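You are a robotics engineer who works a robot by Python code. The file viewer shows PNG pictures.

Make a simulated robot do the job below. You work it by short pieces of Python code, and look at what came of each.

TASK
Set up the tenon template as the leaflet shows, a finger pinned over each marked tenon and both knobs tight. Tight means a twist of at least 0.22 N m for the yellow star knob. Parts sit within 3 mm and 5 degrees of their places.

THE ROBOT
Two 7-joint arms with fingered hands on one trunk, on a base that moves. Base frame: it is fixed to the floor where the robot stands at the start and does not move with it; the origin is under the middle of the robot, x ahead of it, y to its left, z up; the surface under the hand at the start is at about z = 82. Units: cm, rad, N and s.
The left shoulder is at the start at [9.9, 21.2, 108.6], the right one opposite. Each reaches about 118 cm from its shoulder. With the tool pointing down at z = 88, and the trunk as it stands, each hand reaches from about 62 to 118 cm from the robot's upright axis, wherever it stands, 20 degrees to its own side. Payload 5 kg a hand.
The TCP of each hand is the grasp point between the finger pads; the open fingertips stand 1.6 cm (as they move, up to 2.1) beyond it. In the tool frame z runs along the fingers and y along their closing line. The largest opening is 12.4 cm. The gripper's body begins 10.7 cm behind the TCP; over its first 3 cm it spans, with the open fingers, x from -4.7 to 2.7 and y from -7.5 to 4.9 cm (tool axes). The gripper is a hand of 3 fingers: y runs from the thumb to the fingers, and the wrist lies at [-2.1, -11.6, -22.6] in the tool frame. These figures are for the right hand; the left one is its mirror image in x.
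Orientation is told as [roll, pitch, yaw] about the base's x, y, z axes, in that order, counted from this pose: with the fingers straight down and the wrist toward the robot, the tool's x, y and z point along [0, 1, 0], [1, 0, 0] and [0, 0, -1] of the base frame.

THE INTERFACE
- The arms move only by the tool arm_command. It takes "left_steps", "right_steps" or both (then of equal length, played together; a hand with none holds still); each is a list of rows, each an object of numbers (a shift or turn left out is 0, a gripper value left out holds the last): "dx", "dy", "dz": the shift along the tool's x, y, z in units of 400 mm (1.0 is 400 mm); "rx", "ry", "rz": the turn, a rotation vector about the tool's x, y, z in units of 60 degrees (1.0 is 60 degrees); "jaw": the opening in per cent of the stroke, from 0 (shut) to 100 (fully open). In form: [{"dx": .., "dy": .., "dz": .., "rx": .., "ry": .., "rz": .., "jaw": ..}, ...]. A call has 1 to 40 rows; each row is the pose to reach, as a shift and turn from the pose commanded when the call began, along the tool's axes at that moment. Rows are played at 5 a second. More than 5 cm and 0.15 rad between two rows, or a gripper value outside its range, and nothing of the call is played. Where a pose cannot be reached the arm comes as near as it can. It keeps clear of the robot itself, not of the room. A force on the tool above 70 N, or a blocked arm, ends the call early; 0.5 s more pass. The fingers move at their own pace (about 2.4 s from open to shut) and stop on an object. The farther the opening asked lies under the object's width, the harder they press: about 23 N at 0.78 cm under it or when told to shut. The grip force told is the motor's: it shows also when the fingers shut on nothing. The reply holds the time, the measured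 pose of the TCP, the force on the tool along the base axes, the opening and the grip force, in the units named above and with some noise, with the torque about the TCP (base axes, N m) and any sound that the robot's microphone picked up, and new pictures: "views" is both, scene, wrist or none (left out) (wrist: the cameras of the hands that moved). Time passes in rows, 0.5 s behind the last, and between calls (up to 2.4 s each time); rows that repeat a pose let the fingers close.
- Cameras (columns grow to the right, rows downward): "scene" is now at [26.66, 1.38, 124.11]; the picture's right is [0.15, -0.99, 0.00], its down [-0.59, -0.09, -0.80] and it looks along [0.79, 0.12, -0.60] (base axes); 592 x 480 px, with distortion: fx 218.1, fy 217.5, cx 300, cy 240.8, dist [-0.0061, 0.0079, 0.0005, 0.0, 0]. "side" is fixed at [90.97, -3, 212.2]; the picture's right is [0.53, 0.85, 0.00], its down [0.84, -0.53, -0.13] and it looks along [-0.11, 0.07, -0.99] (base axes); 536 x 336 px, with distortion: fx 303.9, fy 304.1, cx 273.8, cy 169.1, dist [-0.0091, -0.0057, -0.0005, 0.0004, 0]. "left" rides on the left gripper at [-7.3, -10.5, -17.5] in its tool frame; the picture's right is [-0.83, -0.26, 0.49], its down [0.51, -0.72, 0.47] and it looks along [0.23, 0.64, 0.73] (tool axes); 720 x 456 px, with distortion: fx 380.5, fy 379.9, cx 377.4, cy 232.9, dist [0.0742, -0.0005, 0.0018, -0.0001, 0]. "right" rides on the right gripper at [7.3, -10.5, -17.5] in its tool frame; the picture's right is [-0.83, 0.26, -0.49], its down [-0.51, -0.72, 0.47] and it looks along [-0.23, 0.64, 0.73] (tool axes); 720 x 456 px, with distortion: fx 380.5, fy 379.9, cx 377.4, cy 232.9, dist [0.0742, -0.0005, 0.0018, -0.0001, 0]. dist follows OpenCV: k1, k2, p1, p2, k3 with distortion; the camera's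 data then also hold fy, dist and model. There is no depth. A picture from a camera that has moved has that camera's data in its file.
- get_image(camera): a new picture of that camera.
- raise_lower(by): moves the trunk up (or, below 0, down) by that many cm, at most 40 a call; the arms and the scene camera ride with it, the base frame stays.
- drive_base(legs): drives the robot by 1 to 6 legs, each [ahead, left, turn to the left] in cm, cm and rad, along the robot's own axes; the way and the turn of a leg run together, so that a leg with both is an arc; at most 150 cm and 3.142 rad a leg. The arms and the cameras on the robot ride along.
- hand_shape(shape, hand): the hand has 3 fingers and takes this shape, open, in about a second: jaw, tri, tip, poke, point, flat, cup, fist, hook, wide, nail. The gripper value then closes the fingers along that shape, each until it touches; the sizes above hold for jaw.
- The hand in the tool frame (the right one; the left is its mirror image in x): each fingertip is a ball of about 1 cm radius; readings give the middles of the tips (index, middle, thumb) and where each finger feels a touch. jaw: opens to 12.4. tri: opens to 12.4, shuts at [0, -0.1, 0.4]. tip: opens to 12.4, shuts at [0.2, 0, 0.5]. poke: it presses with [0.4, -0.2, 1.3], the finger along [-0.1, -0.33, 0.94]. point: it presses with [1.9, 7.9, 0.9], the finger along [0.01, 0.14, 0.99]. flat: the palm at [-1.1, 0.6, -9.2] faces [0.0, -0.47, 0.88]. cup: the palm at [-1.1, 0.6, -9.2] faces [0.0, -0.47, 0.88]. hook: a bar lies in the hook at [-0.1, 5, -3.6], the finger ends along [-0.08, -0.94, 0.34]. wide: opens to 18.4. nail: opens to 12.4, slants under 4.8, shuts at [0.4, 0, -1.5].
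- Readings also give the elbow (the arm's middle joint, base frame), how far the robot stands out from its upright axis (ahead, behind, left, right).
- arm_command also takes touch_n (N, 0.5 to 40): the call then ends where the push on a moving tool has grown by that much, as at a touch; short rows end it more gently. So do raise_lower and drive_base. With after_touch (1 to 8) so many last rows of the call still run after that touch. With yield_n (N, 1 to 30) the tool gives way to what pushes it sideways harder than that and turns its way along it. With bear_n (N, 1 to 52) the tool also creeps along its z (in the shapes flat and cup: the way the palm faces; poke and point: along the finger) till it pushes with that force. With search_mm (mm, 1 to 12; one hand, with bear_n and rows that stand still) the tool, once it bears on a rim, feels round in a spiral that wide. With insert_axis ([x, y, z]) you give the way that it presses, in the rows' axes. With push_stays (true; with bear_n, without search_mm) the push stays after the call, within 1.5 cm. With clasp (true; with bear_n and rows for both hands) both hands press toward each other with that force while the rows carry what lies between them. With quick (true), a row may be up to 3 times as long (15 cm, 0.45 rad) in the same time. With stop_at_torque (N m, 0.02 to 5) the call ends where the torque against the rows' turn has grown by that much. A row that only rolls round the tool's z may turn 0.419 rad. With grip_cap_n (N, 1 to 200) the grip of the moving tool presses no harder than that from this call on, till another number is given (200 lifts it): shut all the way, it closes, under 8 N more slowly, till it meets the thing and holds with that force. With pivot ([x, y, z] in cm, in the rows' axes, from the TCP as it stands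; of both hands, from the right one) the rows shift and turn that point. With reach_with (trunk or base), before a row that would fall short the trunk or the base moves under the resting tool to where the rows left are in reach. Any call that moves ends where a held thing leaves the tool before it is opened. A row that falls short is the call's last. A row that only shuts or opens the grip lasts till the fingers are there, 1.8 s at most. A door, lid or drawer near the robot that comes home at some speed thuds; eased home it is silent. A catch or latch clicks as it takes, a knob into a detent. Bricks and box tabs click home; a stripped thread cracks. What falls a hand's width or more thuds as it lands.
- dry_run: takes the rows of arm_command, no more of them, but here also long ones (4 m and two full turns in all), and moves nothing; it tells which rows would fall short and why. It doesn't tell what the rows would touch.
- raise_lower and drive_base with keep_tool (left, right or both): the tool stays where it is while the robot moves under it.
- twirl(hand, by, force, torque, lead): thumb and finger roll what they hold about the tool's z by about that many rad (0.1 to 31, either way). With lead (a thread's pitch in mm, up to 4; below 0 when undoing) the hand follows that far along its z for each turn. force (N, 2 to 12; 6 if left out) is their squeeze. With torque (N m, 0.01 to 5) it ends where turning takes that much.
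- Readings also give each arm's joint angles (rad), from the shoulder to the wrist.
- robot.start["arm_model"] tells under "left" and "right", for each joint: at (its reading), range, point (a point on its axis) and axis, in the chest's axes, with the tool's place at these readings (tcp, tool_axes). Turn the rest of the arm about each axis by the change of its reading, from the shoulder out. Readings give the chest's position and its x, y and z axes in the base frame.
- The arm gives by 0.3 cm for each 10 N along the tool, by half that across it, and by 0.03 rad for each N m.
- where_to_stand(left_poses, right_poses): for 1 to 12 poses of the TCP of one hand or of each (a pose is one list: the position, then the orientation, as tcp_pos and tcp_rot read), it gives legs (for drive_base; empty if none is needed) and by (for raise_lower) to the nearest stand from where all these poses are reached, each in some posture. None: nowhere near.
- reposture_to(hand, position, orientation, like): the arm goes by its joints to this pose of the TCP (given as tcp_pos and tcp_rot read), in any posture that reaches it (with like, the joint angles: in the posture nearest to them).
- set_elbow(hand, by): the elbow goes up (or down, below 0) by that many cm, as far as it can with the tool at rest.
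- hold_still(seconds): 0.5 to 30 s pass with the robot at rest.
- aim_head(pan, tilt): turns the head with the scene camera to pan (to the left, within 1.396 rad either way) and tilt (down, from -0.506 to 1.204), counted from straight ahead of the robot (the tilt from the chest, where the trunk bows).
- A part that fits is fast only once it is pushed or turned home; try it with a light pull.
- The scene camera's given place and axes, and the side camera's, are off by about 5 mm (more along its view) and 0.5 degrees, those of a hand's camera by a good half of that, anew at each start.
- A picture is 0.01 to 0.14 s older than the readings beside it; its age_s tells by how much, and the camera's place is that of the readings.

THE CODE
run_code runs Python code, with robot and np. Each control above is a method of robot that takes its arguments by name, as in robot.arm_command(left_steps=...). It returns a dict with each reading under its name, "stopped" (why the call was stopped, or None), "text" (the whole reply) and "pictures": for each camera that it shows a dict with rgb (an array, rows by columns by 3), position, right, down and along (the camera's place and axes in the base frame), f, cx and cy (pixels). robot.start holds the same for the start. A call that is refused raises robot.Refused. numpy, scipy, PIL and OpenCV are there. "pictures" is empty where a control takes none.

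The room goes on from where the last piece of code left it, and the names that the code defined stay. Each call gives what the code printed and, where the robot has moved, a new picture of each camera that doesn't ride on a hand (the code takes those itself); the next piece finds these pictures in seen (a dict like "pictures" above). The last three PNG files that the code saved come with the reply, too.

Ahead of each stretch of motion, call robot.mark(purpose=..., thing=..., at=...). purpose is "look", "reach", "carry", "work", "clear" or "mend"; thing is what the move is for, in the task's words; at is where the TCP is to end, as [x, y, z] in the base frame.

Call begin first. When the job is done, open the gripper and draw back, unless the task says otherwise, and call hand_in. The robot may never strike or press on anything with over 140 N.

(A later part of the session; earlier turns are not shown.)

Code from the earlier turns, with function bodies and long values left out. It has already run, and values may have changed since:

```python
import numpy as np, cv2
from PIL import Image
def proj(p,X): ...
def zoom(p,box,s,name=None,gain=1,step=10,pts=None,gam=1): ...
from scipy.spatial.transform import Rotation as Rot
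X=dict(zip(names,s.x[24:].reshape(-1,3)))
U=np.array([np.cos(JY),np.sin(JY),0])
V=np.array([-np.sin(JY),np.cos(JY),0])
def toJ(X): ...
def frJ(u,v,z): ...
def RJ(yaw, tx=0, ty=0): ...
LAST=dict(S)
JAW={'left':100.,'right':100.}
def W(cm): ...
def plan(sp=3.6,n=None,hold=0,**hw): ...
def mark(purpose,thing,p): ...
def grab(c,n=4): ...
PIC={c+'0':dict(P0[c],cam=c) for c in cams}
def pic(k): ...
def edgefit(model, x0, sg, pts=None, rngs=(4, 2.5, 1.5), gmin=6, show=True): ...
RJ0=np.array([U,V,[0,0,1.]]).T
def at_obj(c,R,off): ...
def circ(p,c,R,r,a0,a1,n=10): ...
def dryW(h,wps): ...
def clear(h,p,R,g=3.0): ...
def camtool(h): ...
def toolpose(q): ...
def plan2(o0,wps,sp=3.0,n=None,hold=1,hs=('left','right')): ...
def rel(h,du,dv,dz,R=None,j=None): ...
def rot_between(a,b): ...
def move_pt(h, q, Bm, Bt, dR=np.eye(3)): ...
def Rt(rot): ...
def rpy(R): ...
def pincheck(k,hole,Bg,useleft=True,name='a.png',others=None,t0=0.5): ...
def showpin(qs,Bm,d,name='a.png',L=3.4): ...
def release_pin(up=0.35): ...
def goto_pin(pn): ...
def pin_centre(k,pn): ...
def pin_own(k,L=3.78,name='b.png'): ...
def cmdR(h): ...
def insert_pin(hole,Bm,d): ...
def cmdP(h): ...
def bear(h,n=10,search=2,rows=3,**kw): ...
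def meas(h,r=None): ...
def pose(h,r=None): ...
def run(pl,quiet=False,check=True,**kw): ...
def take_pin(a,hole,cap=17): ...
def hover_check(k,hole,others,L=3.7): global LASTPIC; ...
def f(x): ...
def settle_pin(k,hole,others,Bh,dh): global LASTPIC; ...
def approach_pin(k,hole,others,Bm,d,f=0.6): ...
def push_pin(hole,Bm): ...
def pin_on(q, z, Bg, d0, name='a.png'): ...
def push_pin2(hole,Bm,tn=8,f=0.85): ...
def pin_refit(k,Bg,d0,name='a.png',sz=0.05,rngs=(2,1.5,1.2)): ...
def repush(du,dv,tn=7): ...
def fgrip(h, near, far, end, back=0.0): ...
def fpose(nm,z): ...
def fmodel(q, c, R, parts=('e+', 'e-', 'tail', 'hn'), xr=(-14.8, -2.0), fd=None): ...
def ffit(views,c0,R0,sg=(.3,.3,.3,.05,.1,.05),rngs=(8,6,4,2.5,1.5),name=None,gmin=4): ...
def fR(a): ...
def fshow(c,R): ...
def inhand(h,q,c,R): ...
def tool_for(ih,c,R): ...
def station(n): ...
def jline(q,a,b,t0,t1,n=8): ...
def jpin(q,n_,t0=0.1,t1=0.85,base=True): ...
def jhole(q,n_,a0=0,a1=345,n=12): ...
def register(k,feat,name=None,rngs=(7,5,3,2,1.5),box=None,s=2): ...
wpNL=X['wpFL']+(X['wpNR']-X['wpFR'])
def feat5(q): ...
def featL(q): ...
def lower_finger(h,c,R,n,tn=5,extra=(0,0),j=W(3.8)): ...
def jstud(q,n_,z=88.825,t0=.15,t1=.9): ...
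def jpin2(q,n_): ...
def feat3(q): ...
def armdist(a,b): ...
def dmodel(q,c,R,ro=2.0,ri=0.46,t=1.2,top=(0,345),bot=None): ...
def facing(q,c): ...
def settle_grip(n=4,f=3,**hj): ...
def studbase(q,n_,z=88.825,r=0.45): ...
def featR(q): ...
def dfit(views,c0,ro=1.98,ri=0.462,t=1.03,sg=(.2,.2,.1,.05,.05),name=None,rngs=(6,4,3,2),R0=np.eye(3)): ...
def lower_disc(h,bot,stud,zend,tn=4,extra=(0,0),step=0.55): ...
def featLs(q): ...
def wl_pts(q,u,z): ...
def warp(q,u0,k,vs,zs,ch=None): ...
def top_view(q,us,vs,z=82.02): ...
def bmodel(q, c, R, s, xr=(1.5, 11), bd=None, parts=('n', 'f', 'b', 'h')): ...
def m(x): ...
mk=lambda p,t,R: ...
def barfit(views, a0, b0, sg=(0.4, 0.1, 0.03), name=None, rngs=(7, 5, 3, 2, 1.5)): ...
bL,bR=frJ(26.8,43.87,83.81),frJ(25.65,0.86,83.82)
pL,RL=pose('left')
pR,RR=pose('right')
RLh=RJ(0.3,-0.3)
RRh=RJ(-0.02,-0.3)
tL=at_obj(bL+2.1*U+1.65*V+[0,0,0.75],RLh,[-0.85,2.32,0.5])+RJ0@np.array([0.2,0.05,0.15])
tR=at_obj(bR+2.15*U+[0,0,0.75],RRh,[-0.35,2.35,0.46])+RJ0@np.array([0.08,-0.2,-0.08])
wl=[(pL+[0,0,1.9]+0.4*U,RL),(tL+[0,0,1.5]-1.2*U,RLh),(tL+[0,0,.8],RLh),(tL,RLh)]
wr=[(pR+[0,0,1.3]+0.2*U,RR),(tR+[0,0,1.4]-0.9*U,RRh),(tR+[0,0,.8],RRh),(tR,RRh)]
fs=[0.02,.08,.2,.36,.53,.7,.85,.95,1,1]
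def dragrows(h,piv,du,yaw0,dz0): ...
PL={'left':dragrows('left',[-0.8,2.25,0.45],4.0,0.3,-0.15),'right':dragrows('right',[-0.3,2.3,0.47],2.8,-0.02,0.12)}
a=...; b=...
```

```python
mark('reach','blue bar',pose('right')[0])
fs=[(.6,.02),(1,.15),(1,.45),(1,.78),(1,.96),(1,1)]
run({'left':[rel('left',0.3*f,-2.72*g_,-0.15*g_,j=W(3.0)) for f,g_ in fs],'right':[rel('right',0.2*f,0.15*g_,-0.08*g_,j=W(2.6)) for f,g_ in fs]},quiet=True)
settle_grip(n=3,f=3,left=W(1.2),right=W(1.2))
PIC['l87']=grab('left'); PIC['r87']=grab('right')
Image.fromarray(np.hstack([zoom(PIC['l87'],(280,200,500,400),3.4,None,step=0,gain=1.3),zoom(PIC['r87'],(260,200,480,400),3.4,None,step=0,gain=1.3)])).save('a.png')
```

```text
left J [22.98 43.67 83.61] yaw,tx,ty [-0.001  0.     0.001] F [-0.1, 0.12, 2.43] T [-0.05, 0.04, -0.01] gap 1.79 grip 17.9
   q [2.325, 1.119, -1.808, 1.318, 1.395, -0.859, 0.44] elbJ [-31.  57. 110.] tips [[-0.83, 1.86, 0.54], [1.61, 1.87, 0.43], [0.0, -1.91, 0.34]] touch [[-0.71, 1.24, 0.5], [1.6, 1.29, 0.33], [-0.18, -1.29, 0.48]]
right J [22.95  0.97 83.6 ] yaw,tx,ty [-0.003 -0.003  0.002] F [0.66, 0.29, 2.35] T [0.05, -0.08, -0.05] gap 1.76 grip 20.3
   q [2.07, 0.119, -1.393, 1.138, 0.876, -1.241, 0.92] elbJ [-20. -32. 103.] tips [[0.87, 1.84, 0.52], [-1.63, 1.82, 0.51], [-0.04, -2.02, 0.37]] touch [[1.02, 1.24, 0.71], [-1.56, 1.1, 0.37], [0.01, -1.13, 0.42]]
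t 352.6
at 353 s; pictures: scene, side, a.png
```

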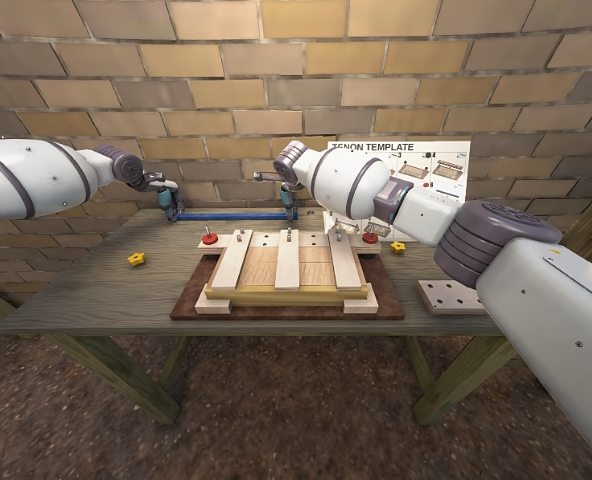

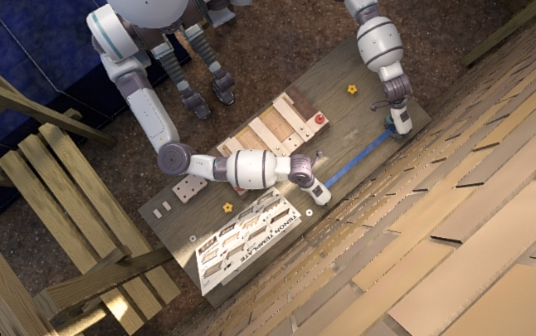

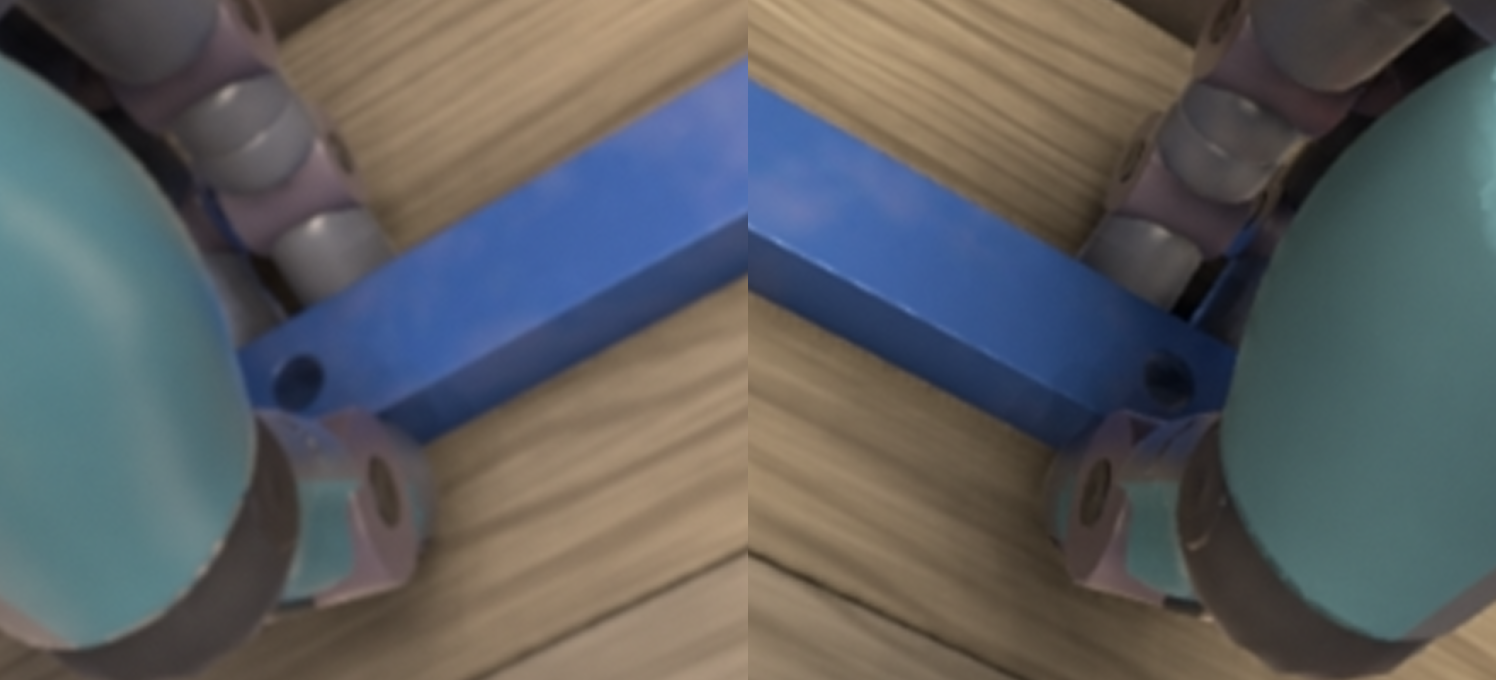

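```python
def endfit(h,q,c0,R0,bd=None,sg=(.2,.2,.1,.03,.01,.02),xr=(2.2,11),name=None,rngs=(5,3,2,1.5)):
    s=-1 if h=='left' else 1
    ps=lambda x:(c0+RJ0@x[:3],R0@Rot.from_rotvec([x[4],x[3],x[5]]).as_matrix())
    m=lambda x:bmodel(q,*ps(x),s,xr,bd=bd or BDH[h])
    x=edgefit(m,np.zeros(6),sg,rngs=rngs,gmin=3); c,R=ps(x)
    if name:
        uv=np.vstack([proj(q,Xs) for q_,Xs,ds in m(x)]); zoom(q,np.r_[uv.min(0)-25,uv.max(0)+25],3.2,name,step=0,pts=uv,gain=1.3)
    return c,R
BDH={}; IHbar={}
for h,k,c0 in(('left','l87',frJ(23.05,43.9,83.8)),('right','r87',frJ(23.0,0.9,83.8))):
    q=pic(k); pc,Rc_=toolpose(q); c0[2]=pc[2]+0.17; s=-1 if h=='left' else 1
    m=lambda x:bmodel(q,c0+RJ0@np.r_[x[:2],0],RJ0@Rot.from_rotvec([0,0,x[2]]).as_matrix(),s,(2.2,11),bd=dict(w=x[3],t=x[4],rh=x[5],end=2.48))
    x=edgefit(m,[0,0,0,1.16,1.72,.45],[.3,.3,.02,.1,.15,.05],rngs=(6,4,2.5,1.5),gmin=3); print(h,x,toJ(pc))
    BDH[h]=dict(w=x[3],t=x[4],rh=x[5],end=2.48); IHbar[h]=inhand(h,q,c0+RJ0@np.r_[x[:2],0],RJ0@Rot.from_rotvec([0,0,x[2]]).as_matrix()); print(IHbar[h][0])
pL,RL=pose('left'); pR,RR=pose('right'); aL=pL+RL@IHbar['left'][0]; aR=pR+RR@IHbar['right'][0]; print(toJ(aL),toJ(aR),np.linalg.norm(aL-aR),np.linalg.norm(X['studLt']-X['studRt']))
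def barframe(a,b):
    y=(a-b)/np.linalg.norm(a-b); xx=np.cross(y,[0,0,1.]); xx/=np.linalg.norm(xx); return (a+b)/2,np.array([xx,y,np.cross(xx,y)]).T
o0=barframe(aL,aR); cT,RTb=barframe(X['studLt'],X['studRt']); cT=cT+[0,0,1.76+0.65]
JAW['left']=JAW['right']=W(0.9)
wps=[(o0[0]+[0,0,4]-0.8*U,o0[1]),(frJ(17,21,93.5),RTb),(frJ(7.5,12,97.8),RTb),(cT+[0,0,1.7]+U*0.7+V*1.3,RTb),(cT+[0,0,.6],RTb),(cT,RTb)]
PL=plan2(o0,wps,sp=3.0,hold=2)
for h,p,R in(('left',pL,RL),('right',pR,RR)): PL[h]=[(p+[0,0,z],R,W(0.9)) for z in(.1,.3)]+[w for w in PL[h] if w[0][2]>p[2]+.35]
print(len(PL['left']),len(PL['right']),[clear('right',p,R,2)[3][0][0] for p,R,j in PL['right']])
```

```text
res [('le', -0.03), ('le', -0.03), ('le', -0.01), ('le', 0.04)]
left [ 0.107  0.05  -0.001  1.15   1.691  0.462] [23.003 43.532 83.66 ]
[ 0.419  0.153 -0.169]
res [('ri', -0.04), ('ri', -0.0), ('ri', -0.02), ('ri', 0.06)]
right [ 0.118 -0.    -0.001  1.148  1.701  0.484] [23.065  1.097 83.626]
[-0.197  0.054 -0.17 ]
[23.147 44.101 83.699] [23.035  0.985 83.68 ] 43.11687064673578 42.886392119602384
22 22 [7.5, 7.6, 7.7, 8.3, 8.4, 8.1, 7.5, 6.7, 5.9, 4.3, 3.5, 4.0, 5.4, 6.8, 8.0, 9.1, 10.1, 10.5, 10.3, 10.1, 10.1, 10.1]
at 353 s; pictures: scene, side
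```

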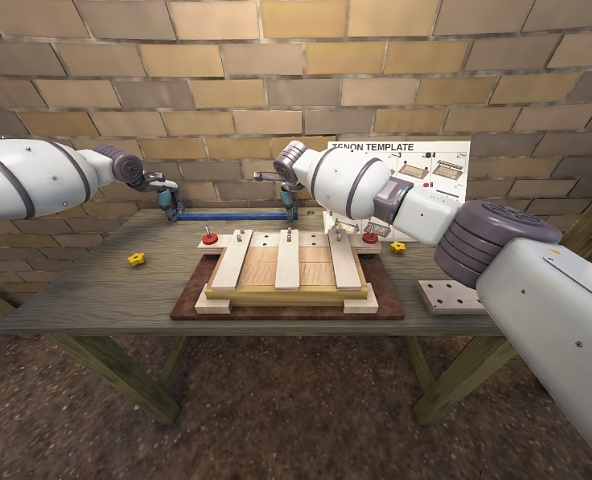

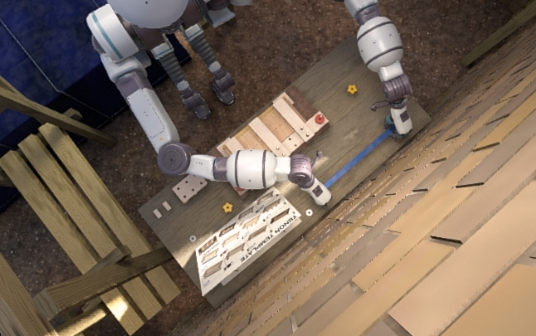

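```python
mark('carry','blue bar',PL['right'][-1][0]-[0,0,4.1]); run(PL)
PIC['l88']=grab('left'); PIC['r88']=grab('right'); PIC['s88']=grab('scene',8)
Image.fromarray(np.hstack([zoom(PIC[k],(0,0,720,456),1.1,None,step=0,gain=1.1) for k in('l88','r88')])).save('a.png')
```

```text
left J [ 0.26 21.2  95.75] yaw,tx,ty [ 0.001  0.003 -0.   ] F [-0.07, 1.75, -2.58] T [0.01, 0.03, 0.07] gap 1.77 grip 22.9
   q [2.562, 1.225, -1.759, 2.138, 1.185, -1.321, 1.105] elbJ [-36.  60. 115.] tips [[-0.93, 1.82, 0.49], [1.54, 1.86, 0.56], [0.0, -1.91, 0.34]] touch [[-0.89, 1.25, 0.51], [1.54, 1.16, 0.56], [0.07, -1.03, 0.41]]
right J [  0.3  -21.19  95.79] yaw,tx,ty [ 0.006  0.003 -0.002] F [0.33, -2.15, -2.99] T [-0.02, -0.01, -0.01] gap 1.69 grip 22.5
   q [2.108, 0.771, -1.237, 1.979, 1.063, -1.499, 0.993] elbJ [-35. -59. 106.] tips [[0.78, 1.79, 0.44], [-1.56, 1.81, 0.46], [0.04, -1.89, 0.32]] touch [[0.85, 1.16, 0.45], [-1.46, 1.18, 0.54], [-0.08, -1.18, 0.27]]
t 357.2
at 357 s; pictures: scene, side, a.png
```

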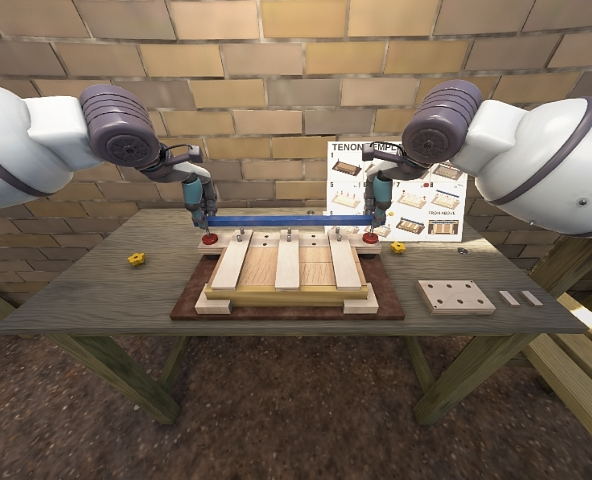

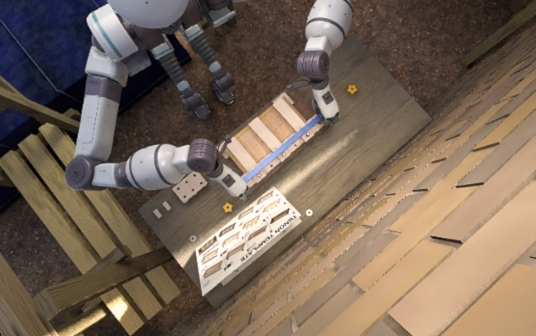

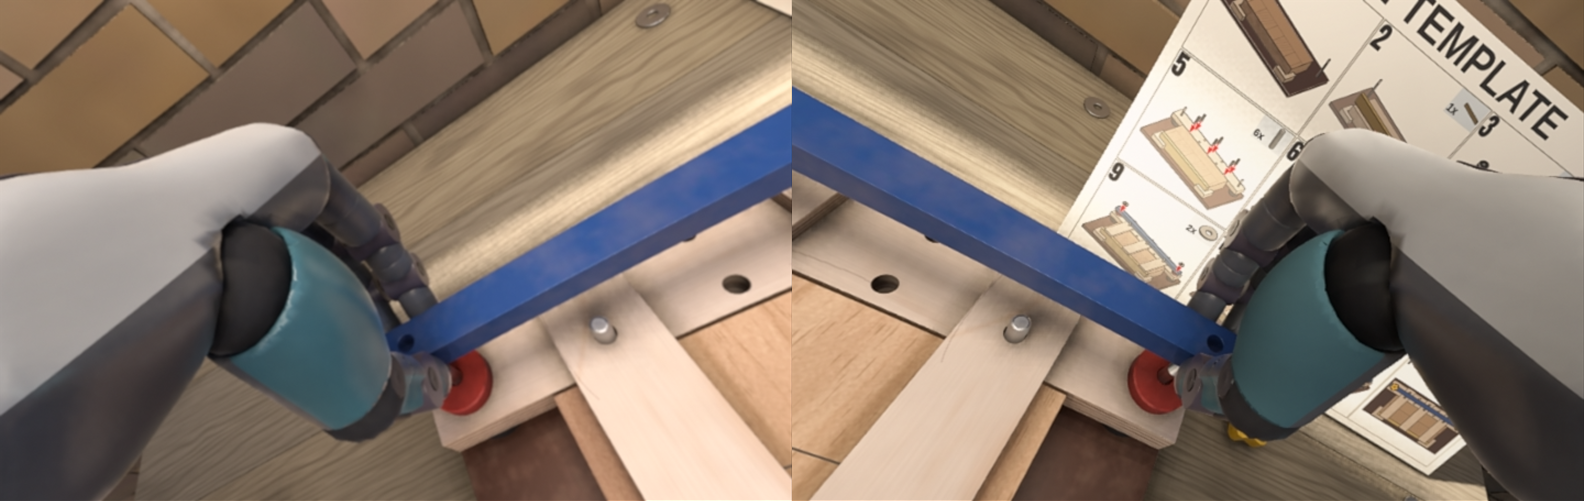

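```python
def spacer_arc(q,n_,a0,a1):
    c=np.r_[X[n_][:2],88.825+0.1]; return circ(q,c,facing(q,c),1.98,np.radians(a0),np.radians(a1),9)
def pintop(q,n_): return circ(q,X[n_]+[0,0,2.75],RJ0,0.41,0,2*np.pi*9/10,10)
register('l88',lambda q:[jhole(q,'h2n')]+jpin2(q,'h1n')[:2]+[spacer_arc(q,'studLt',-40,80),jline(q,'wpFL',wpNL,.05,.4,5)],'a.png')
register('r88',lambda q:[jhole(q,'h4n')]+jpin2(q,'h5n')[:2]+[spacer_arc(q,'studRt',-80,40),jline(q,'wpFR','wpNR',.05,.4,5)],'b.png')
EB={}
for h,k,st in(('left','l88','studLt'),('right','r88','studRt')):
    q=pic(k); pc,Rc_=toolpose(q); c,R=endfit(h,q,pc+Rc_@IHbar[h][0],Rc_@IHbar[h][1],sg=(.15,.15,.06,.04,.01,.02),xr=(2.5,14),name='c.png' if h=='left' else None)
    bot=c-1.75*R[:,2]; EB[h]=bot
    print(h,'e',RJ0.T@(pc-pose(h)[0]),'inhand',Rc_.T@(c-pc),'normal',RJ0.T@R[:,2],'dir',RJ0.T@R[:,1],'need',toJ(X[st])-toJ(bot))
```

```text
res [('le', -0.01), ('le', 0.03), ('le', -0.41), ('le', 0.05), ('le', 0.21)]
l88 [0.1  0.04 0.03] [0.1 0.5 3.6]
res [('ri', -0.18), ('ri', 0.15), ('ri', -0.79), ('ri', 0.3), ('ri', -0.28)]
r88 [-0.03  0.02  0.05] [ 1.3 -3.  -3.2]
res [('le', -0.03), ('le', 0.15), ('le', -0.11), ('le', 0.08)]
left e [ 0.106 -0.128 -0.179] inhand [ 0.367  0.175 -0.142] normal [ 0.019 -0.006  1.   ] dir [-0.002  1.     0.006] need [-0.097  0.055 -0.455]
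res [('ri', 0.04), ('ri', 0.06), ('ri', -0.08), ('ri', 0.46)]
right e [ 0.086 -0.002 -0.105] inhand [-0.201  0.078 -0.131] normal [0.024 0.005 1.   ] dir [-0.004  1.    -0.004] need [-0.068  0.129 -0.517]
at 357 s; pictures: a.png, b.png, c.png
```

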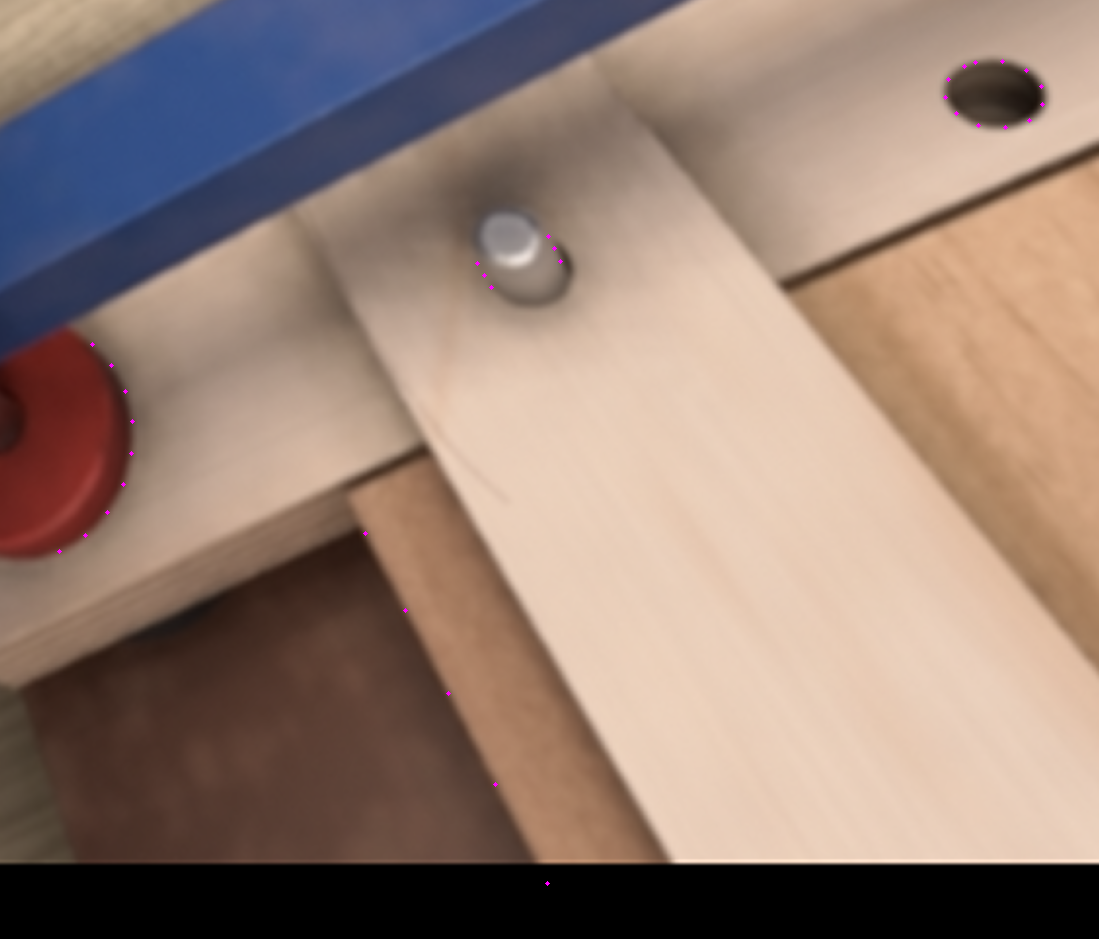

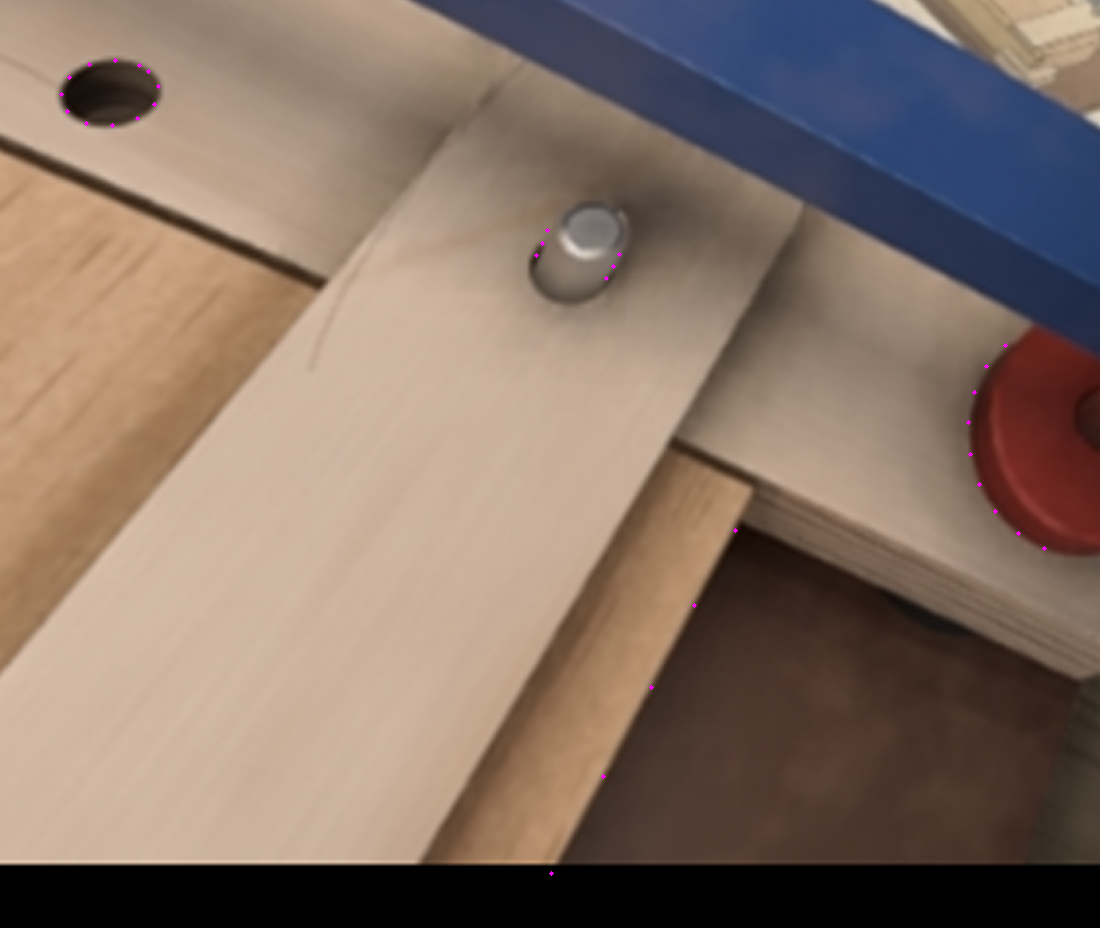

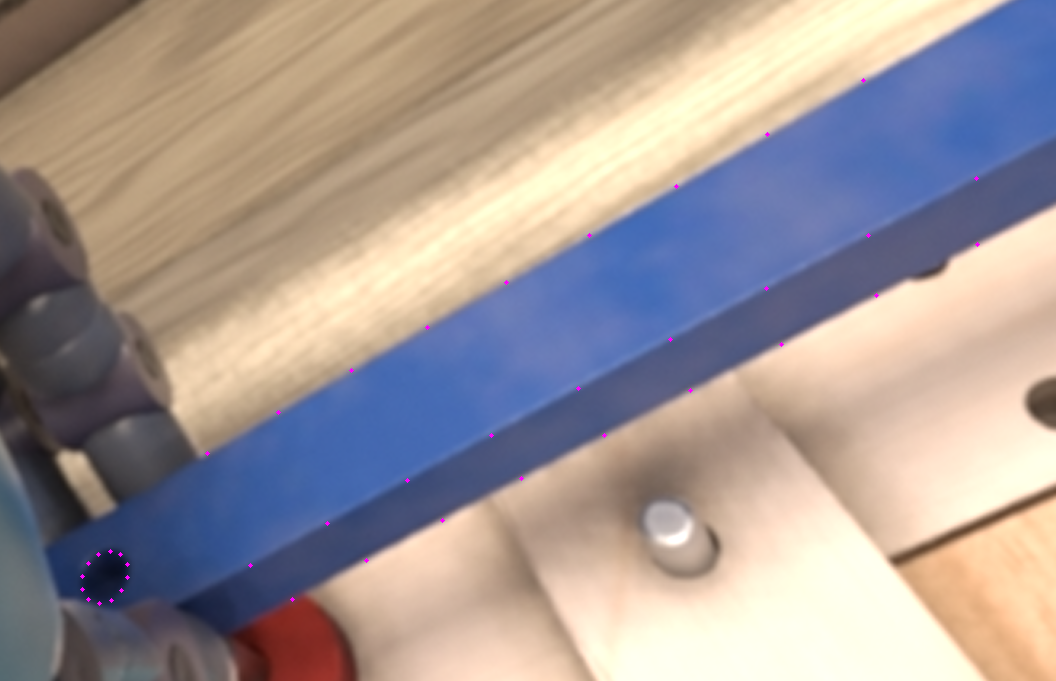

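```python
gap=0.48; tot=3.49; pz=meas('left')[0][2],meas('right')[0][2]
hs=[gap*.6,gap*.3,0.03,-0.15,-0.4,-0.85,-1.3,-1.7,-2.0,-2.3,-2.7,-3.1,-3.4,-3.6,-3.75,-3.85,-3.85]
run({'left':[rel('left',-0.095,0.09,hh-gap,j=W(0.9)) for hh in hs],'right':[rel('right',-0.07,0.09,hh-gap-0.05,j=W(0.9)) for hh in hs]},touch_n=8)
print('depth',pz[0]-meas('left')[0][2]-gap,pz[1]-meas('right')[0][2]-gap)
PIC['l89']=grab('left'); PIC['r89']=grab('right')
Image.fromarray(np.hstack([zoom(PIC['l89'],(300,180,620,420),2.4,None,step=0,gain=1.2),zoom(PIC['r89'],(135,180,455,420),2.4,None,step=0,gain=1.2)])).save('a.png')
```

```text
left J [ 0.09 21.42 91.48] yaw,tx,ty [ 0.006 -0.003  0.   ] F [1.8, 1.0, 1.7] T [-0.01, -0.06, -0.06] gap 1.81 grip 22.3
   q [2.491, 1.239, -1.775, 2.157, 1.107, -1.276, 1.145] elbJ [-36.  60. 113.] tips [[-0.93, 1.82, 0.49], [1.49, 1.93, 0.41], [-0.1, -1.96, 0.3]] touch [[-0.88, 1.09, 0.5], [1.58, 1.21, 0.41], [-0.09, -1.17, 0.37]]
right J [  0.21 -21.2   91.57] yaw,tx,ty [ 0.005 -0.002 -0.001] F [0.3, -0.7, 1.7] T [0.05, -0.05, -0.05] gap 1.63 grip 21.7
   q [2.054, 0.78, -1.267, 1.995, 1.002, -1.456, 1.016] elbJ [-36. -59. 104.] tips [[0.96, 1.7, 0.61], [-1.56, 1.81, 0.46], [0.01, -1.93, 0.32]] touch [[1.03, 1.16, 0.51], [-1.51, 1.16, 0.49], [-0.03, -1.21, 0.28]]
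t 360.8
depth 3.789999999999996 3.740000000000013
at 361 s; pictures: scene, side, a.png
```

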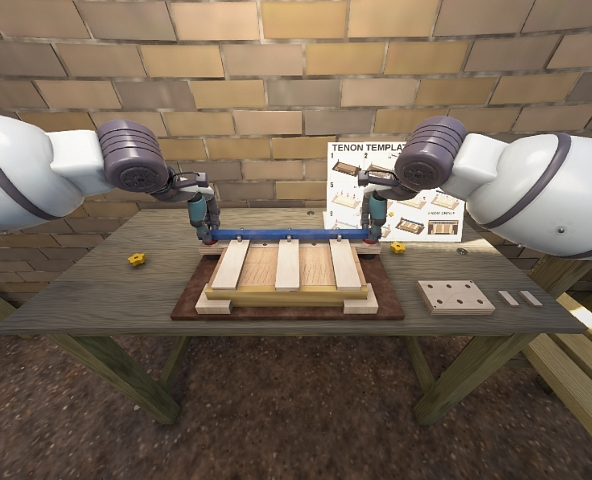

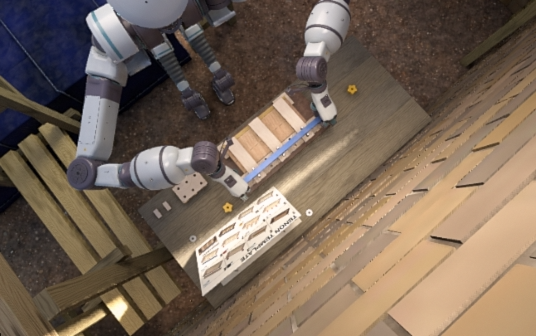

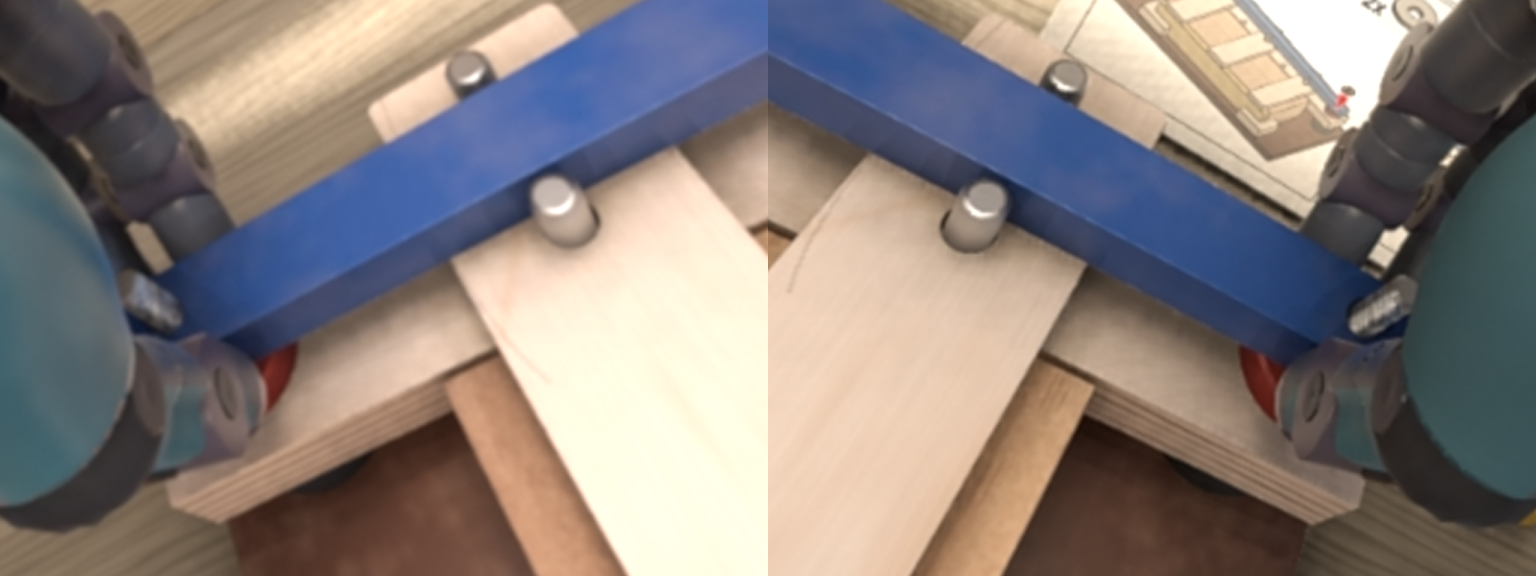

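```python
ks=[]
for k in PIC:
    q=pic(k)
    if q['cam'] in('left','right'):
        P0=frJ(24,-12,86); d=P0-q['position']
        if d@q['along']>5:
            uv=proj(q,P0)
            if 0<uv[0]<720 and 0<uv[1]<456 and toJ(q['position'])[1]>-5: ks.append((k,np.round(uv).tolist(),np.round(toJ(q['position'])).tolist()))
print(ks)
```

```text
[('left0', [495.0, 121.0], [-16.0, 3.0, 127.0]), ('r3', [473.0, 105.0], [-28.0, 0.0, 112.0]), ('r4', [489.0, 111.0], [-28.0, -0.0, 109.0]), ('r5', [496.0, 108.0], [-28.0, -1.0, 108.0]), ('r6', [496.0, 109.0], [-28.0, -1.0, 109.0]), ('r16', [501.0, 254.0], [0.0, 9.0, 108.0]), ('r17', [558.0, 224.0], [1.0, 9.0, 102.0]), ('l22', [349.0, 35.0], [-9.0, 48.0, 116.0]), ('l26', [349.0, 35.0], [-9.0, 48.0, 116.0]), ('l27', [349.0, 35.0], [-9.0, 48.0, 116.0]), ('l30', [349.0, 35.0], [-9.0, 48.0, 116.0]), ('r31', [516.0, 443.0], [-18.0, 17.0, 107.0]), ('l31', [349.0, 35.0], [-9.0, 48.0, 116.0]), ('r32', [530.0, 442.0], [-19.0, 17.0, 106.0]), ('l32', [349.0, 35.0], [-9.0, 48.0, 116.0]), ('r33', [532.0, 443.0], [-18.0, 17.0, 106.0]), ('r34', [547.0, 443.0], [-19.0, 17.0, 104.0]), ('l35', [349.0, 35.0], [-9.0, 48.0, 116.0]), ('r36', [464.0, 353.0], [-15.0, 4.0, 107.0]), ('r36b', [469.0, 350.0], [-15.0, 4.0, 106.0]), ('r37', [475.0, 352.0], [-15.0, 4.0, 106.0]), ('r38', [475.0, 352.0], [-15.0, 4.0, 106.0]), ('r39', [474.0, 351.0], [-15.0, 4.0, 106.0]), ('r40', [488.0, 348.0], [-15.0, 4.0, 104.0]), ('r42', [472.0, 340.0], [-18.0, 4.0, 107.0]), ('r42b', [488.0, 339.0], [-18.0, 4.0, 107.0]), ('r43', [488.0, 339.0], [-18.0, 4.0, 107.0]), ('r44', [503.0, 333.0], [-18.0, 4.0, 105.0]), ('r45', [504.0, 309.0], [-22.0, 2.0, 105.0]), ('l58', [245.0, 2.0], [3.0, 64.0, 105.0]), ('l62', [219.0, 239.0], [-8.0, 27.0, 115.0]), ('l64', [175.0, 341.0], [-8.0, 10.0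, 111.0]), ('l65', [141.0, 336.0], [-8.0, 10.0, 108.0]), ('r66', [502.0, 286.0], [1.0, -1.0, 105.0]), ('r67', [540.0, 264.0], [1.0, -1.0, 101.0]), ('l74', [579.0, 98.0], [1.0, 2.0, 113.0]), ('r82', [505.0, 385.0], [5.0, 9.0, 103.0]), ('r83', [574.0, 405.0], [9.0, 9.0, 99.0]), ('r84', [563.0, 369.0], [6.0, 9.0, 98.0]), ('r85', [586.0, 422.0], [10.0, 9.0, 98.0]), ('r86', [583.0, 383.0], [12.0, 8.0, 101.0]), ('r87', [588.0, 389.0], [12.0, 8.0, 101.0])]
at 361 s; pictures: none, as the robot has not moved
```

```python
a=zoom(PIC['l26'],(230,0,470,130),4,None,step=0,gain=1.2); b=zoom(PIC['l62'],(0,0,300,300),2.4,None,step=0); c=zoom(PIC['l65'],(0,200,250,456),2.8,None,step=0)
Image.fromarray(a).save('a.png'); Image.fromarray(np.hstack([b[:716],c[:716]])).save('b.png')
q=pic('d84'); zoom(q,(190,175,340,305),7,'c.png',step=0)
```

```text
at 361 s; pictures: a.png, b.png, c.png
```

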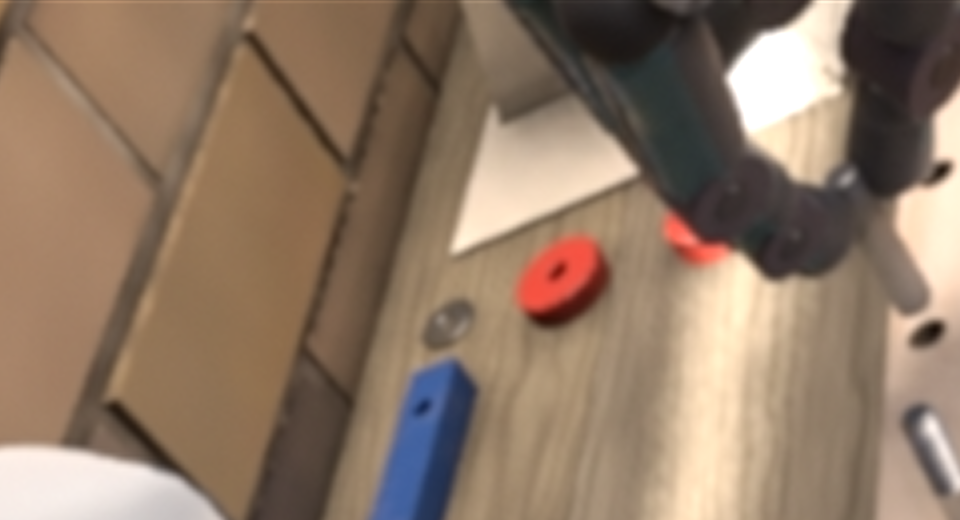

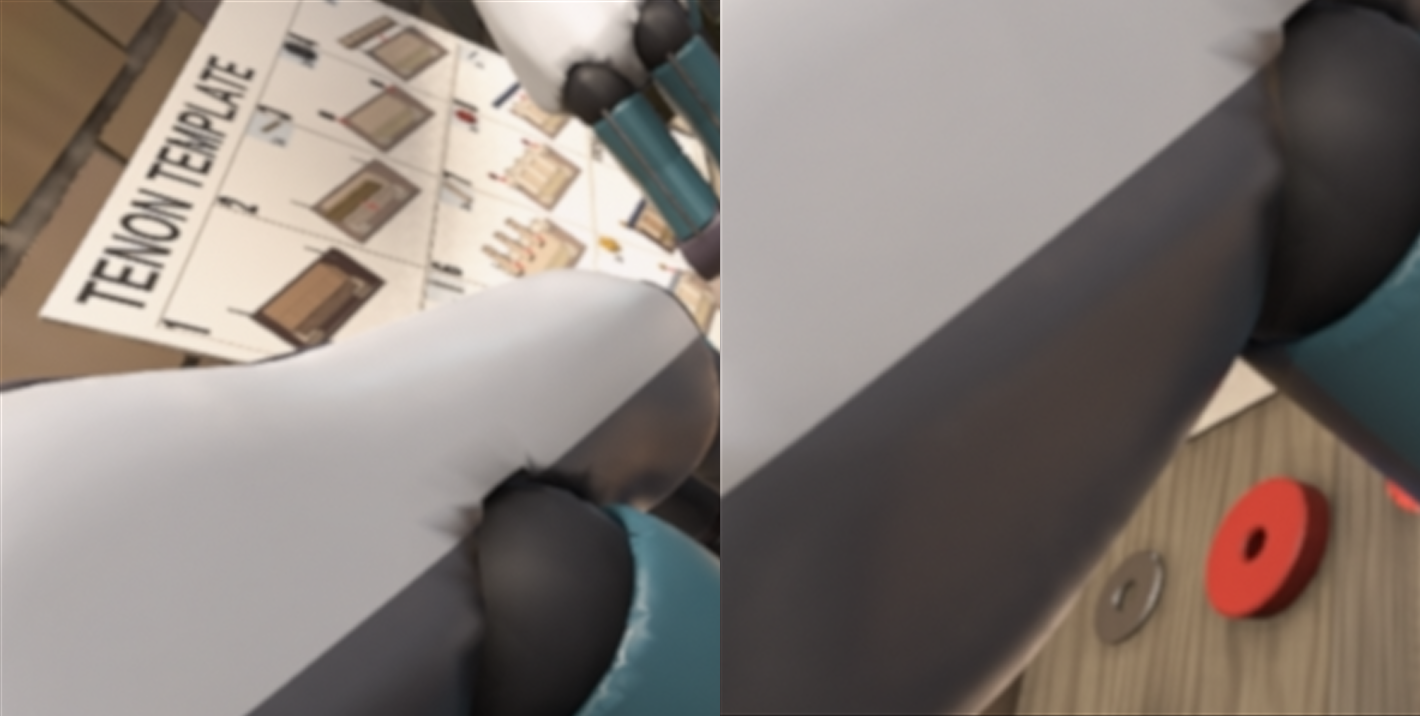

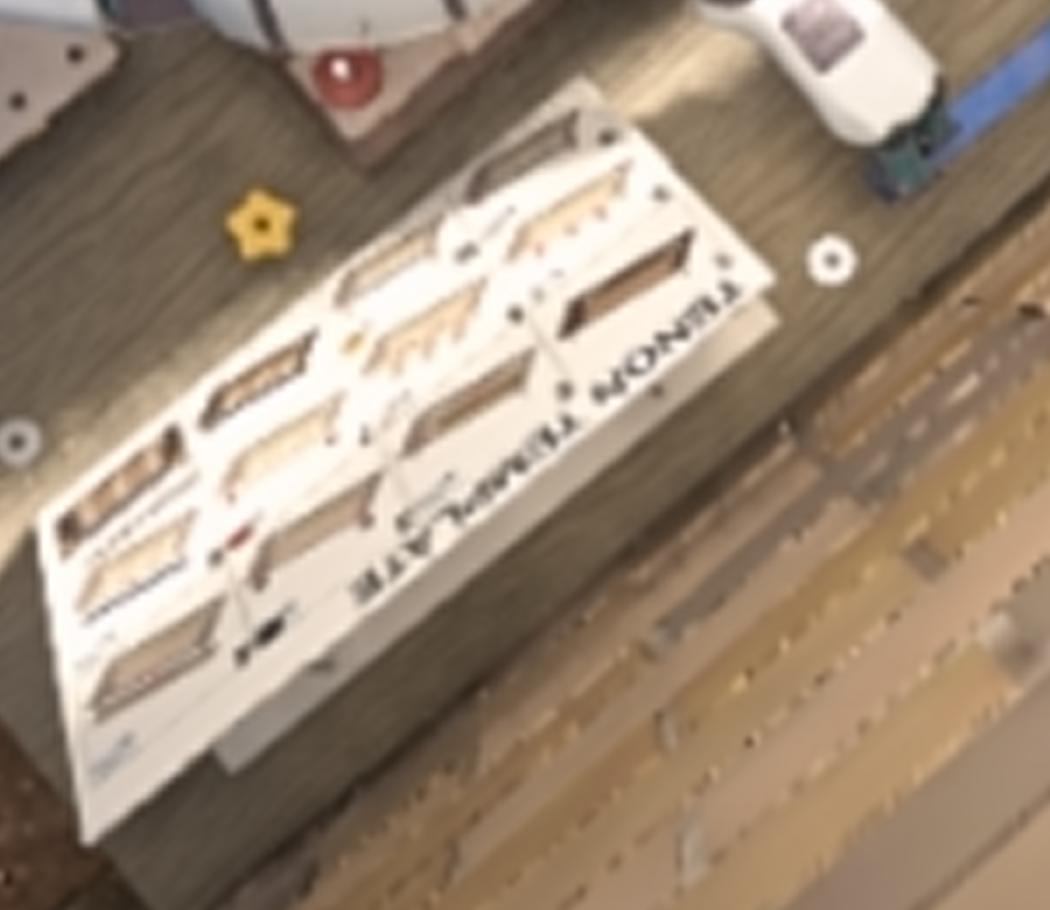

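```python
c=dict(camtool('left'),rgb=PIC['l77']['rgb'])
pts=[]
for y in np.arange(0,9):
    for z in np.arange(-10,1): pts.append([-1.0,y,z])
im=zoom(c,(240,110,440,330),5,None,step=0,gain=1.5)
for P0 in pts:
    u,v=proj(c,np.array(P0,float)); x_,y_=int((u-240)*5),int((v-110)*5); cv2.circle(im,(x_,y_),2,(255,0,255),-1)
    if P0[2]%2==0 and P0[1]%2==0: cv2.putText(im,'%d,%d'%(P0[1],P0[2]),(x_+3,y_),0,0.4,(0,255,0),1)
Image.fromarray(im).save('a.png')
zoom(PIC['s79'],(165,165,235,250),11,'b.png',step=0,gain=1.2)
for yw,ty in((-1.0,0.1),(-1.3,0.12),(-1.3,0),(-1.5,0.2)):
    R=RJ(yw,0,ty); print(yw,ty,RJ0.T@R@np.array([2.1,-11.6,-22.6]),dryW('left',[(frJ(10,15,98),RJ(-.6)),(frJ(27,-6.4,81.6),R)]))
for yw in(-0.9,-0.5,0.6): print(yw,dryW('right',[(frJ(0,-35,98),RJ(yw/2)),(frJ(3.6,-50.9,81.6),RJ(yw))]))
```

```text
-1.0 0.1 [-6.408  9.671 22.697] ('every row is in reach', [2.18, 0.45, -1.64, 1.05, 1.7, -0.85, -0.34], 0.0, [-14.0, 30.0, 107.0], [21.0, 3.0, 104.0])
-1.3 0.12 [-3.701 11.011 22.689] ('every row is in reach', [2.14, 0.41, -1.55, 0.92, 1.89, -0.97, -0.81], 0.0, [-14.0, 28.0, 106.0], [23.0, 5.0, 104.0])
-1.3 0 [-1.08  11.739 22.6  ] ('every row is in reach', [2.13, 0.35, -1.52, 0.76, 1.99, -1.09, -0.88], 0.0, [-14.0, 25.0, 106.0], [26.0, 5.0, 104.0])
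-1.5 0.2 [-3.246 11.399 22.567] ('every row is in reach', [2.13, 0.41, -1.52, 0.89, 1.94, -1.01, -1.07], 0.0, [-14.0, 28.0, 105.0], [24.0, 5.0, 104.0])
-0.9 ('every row is in reach', [1.96, 0.98, -1.34, 1.73, 0.8, -1.56, 1.47], 0.0, [-44.0, -64.0, 102.0], [-5.0, -43.0, 104.0])
-0.5 ('every row is in reach', [1.92, 1.06, -1.29, 1.75, 0.88, -1.3, 1.09], 0.0, [-48.0, -66.0, 102.0], [-8.0, -47.0, 104.0])
0.6 ('every row is in reach', [1.85, 1.07, -1.17, 1.5, 1.64, -1.05, -0.41], 0.0, [-48.0, -66.0, 101.0], [-5.0, -59.0, 104.0])
at 361 s; pictures: scene, side, a.png, b.png
```

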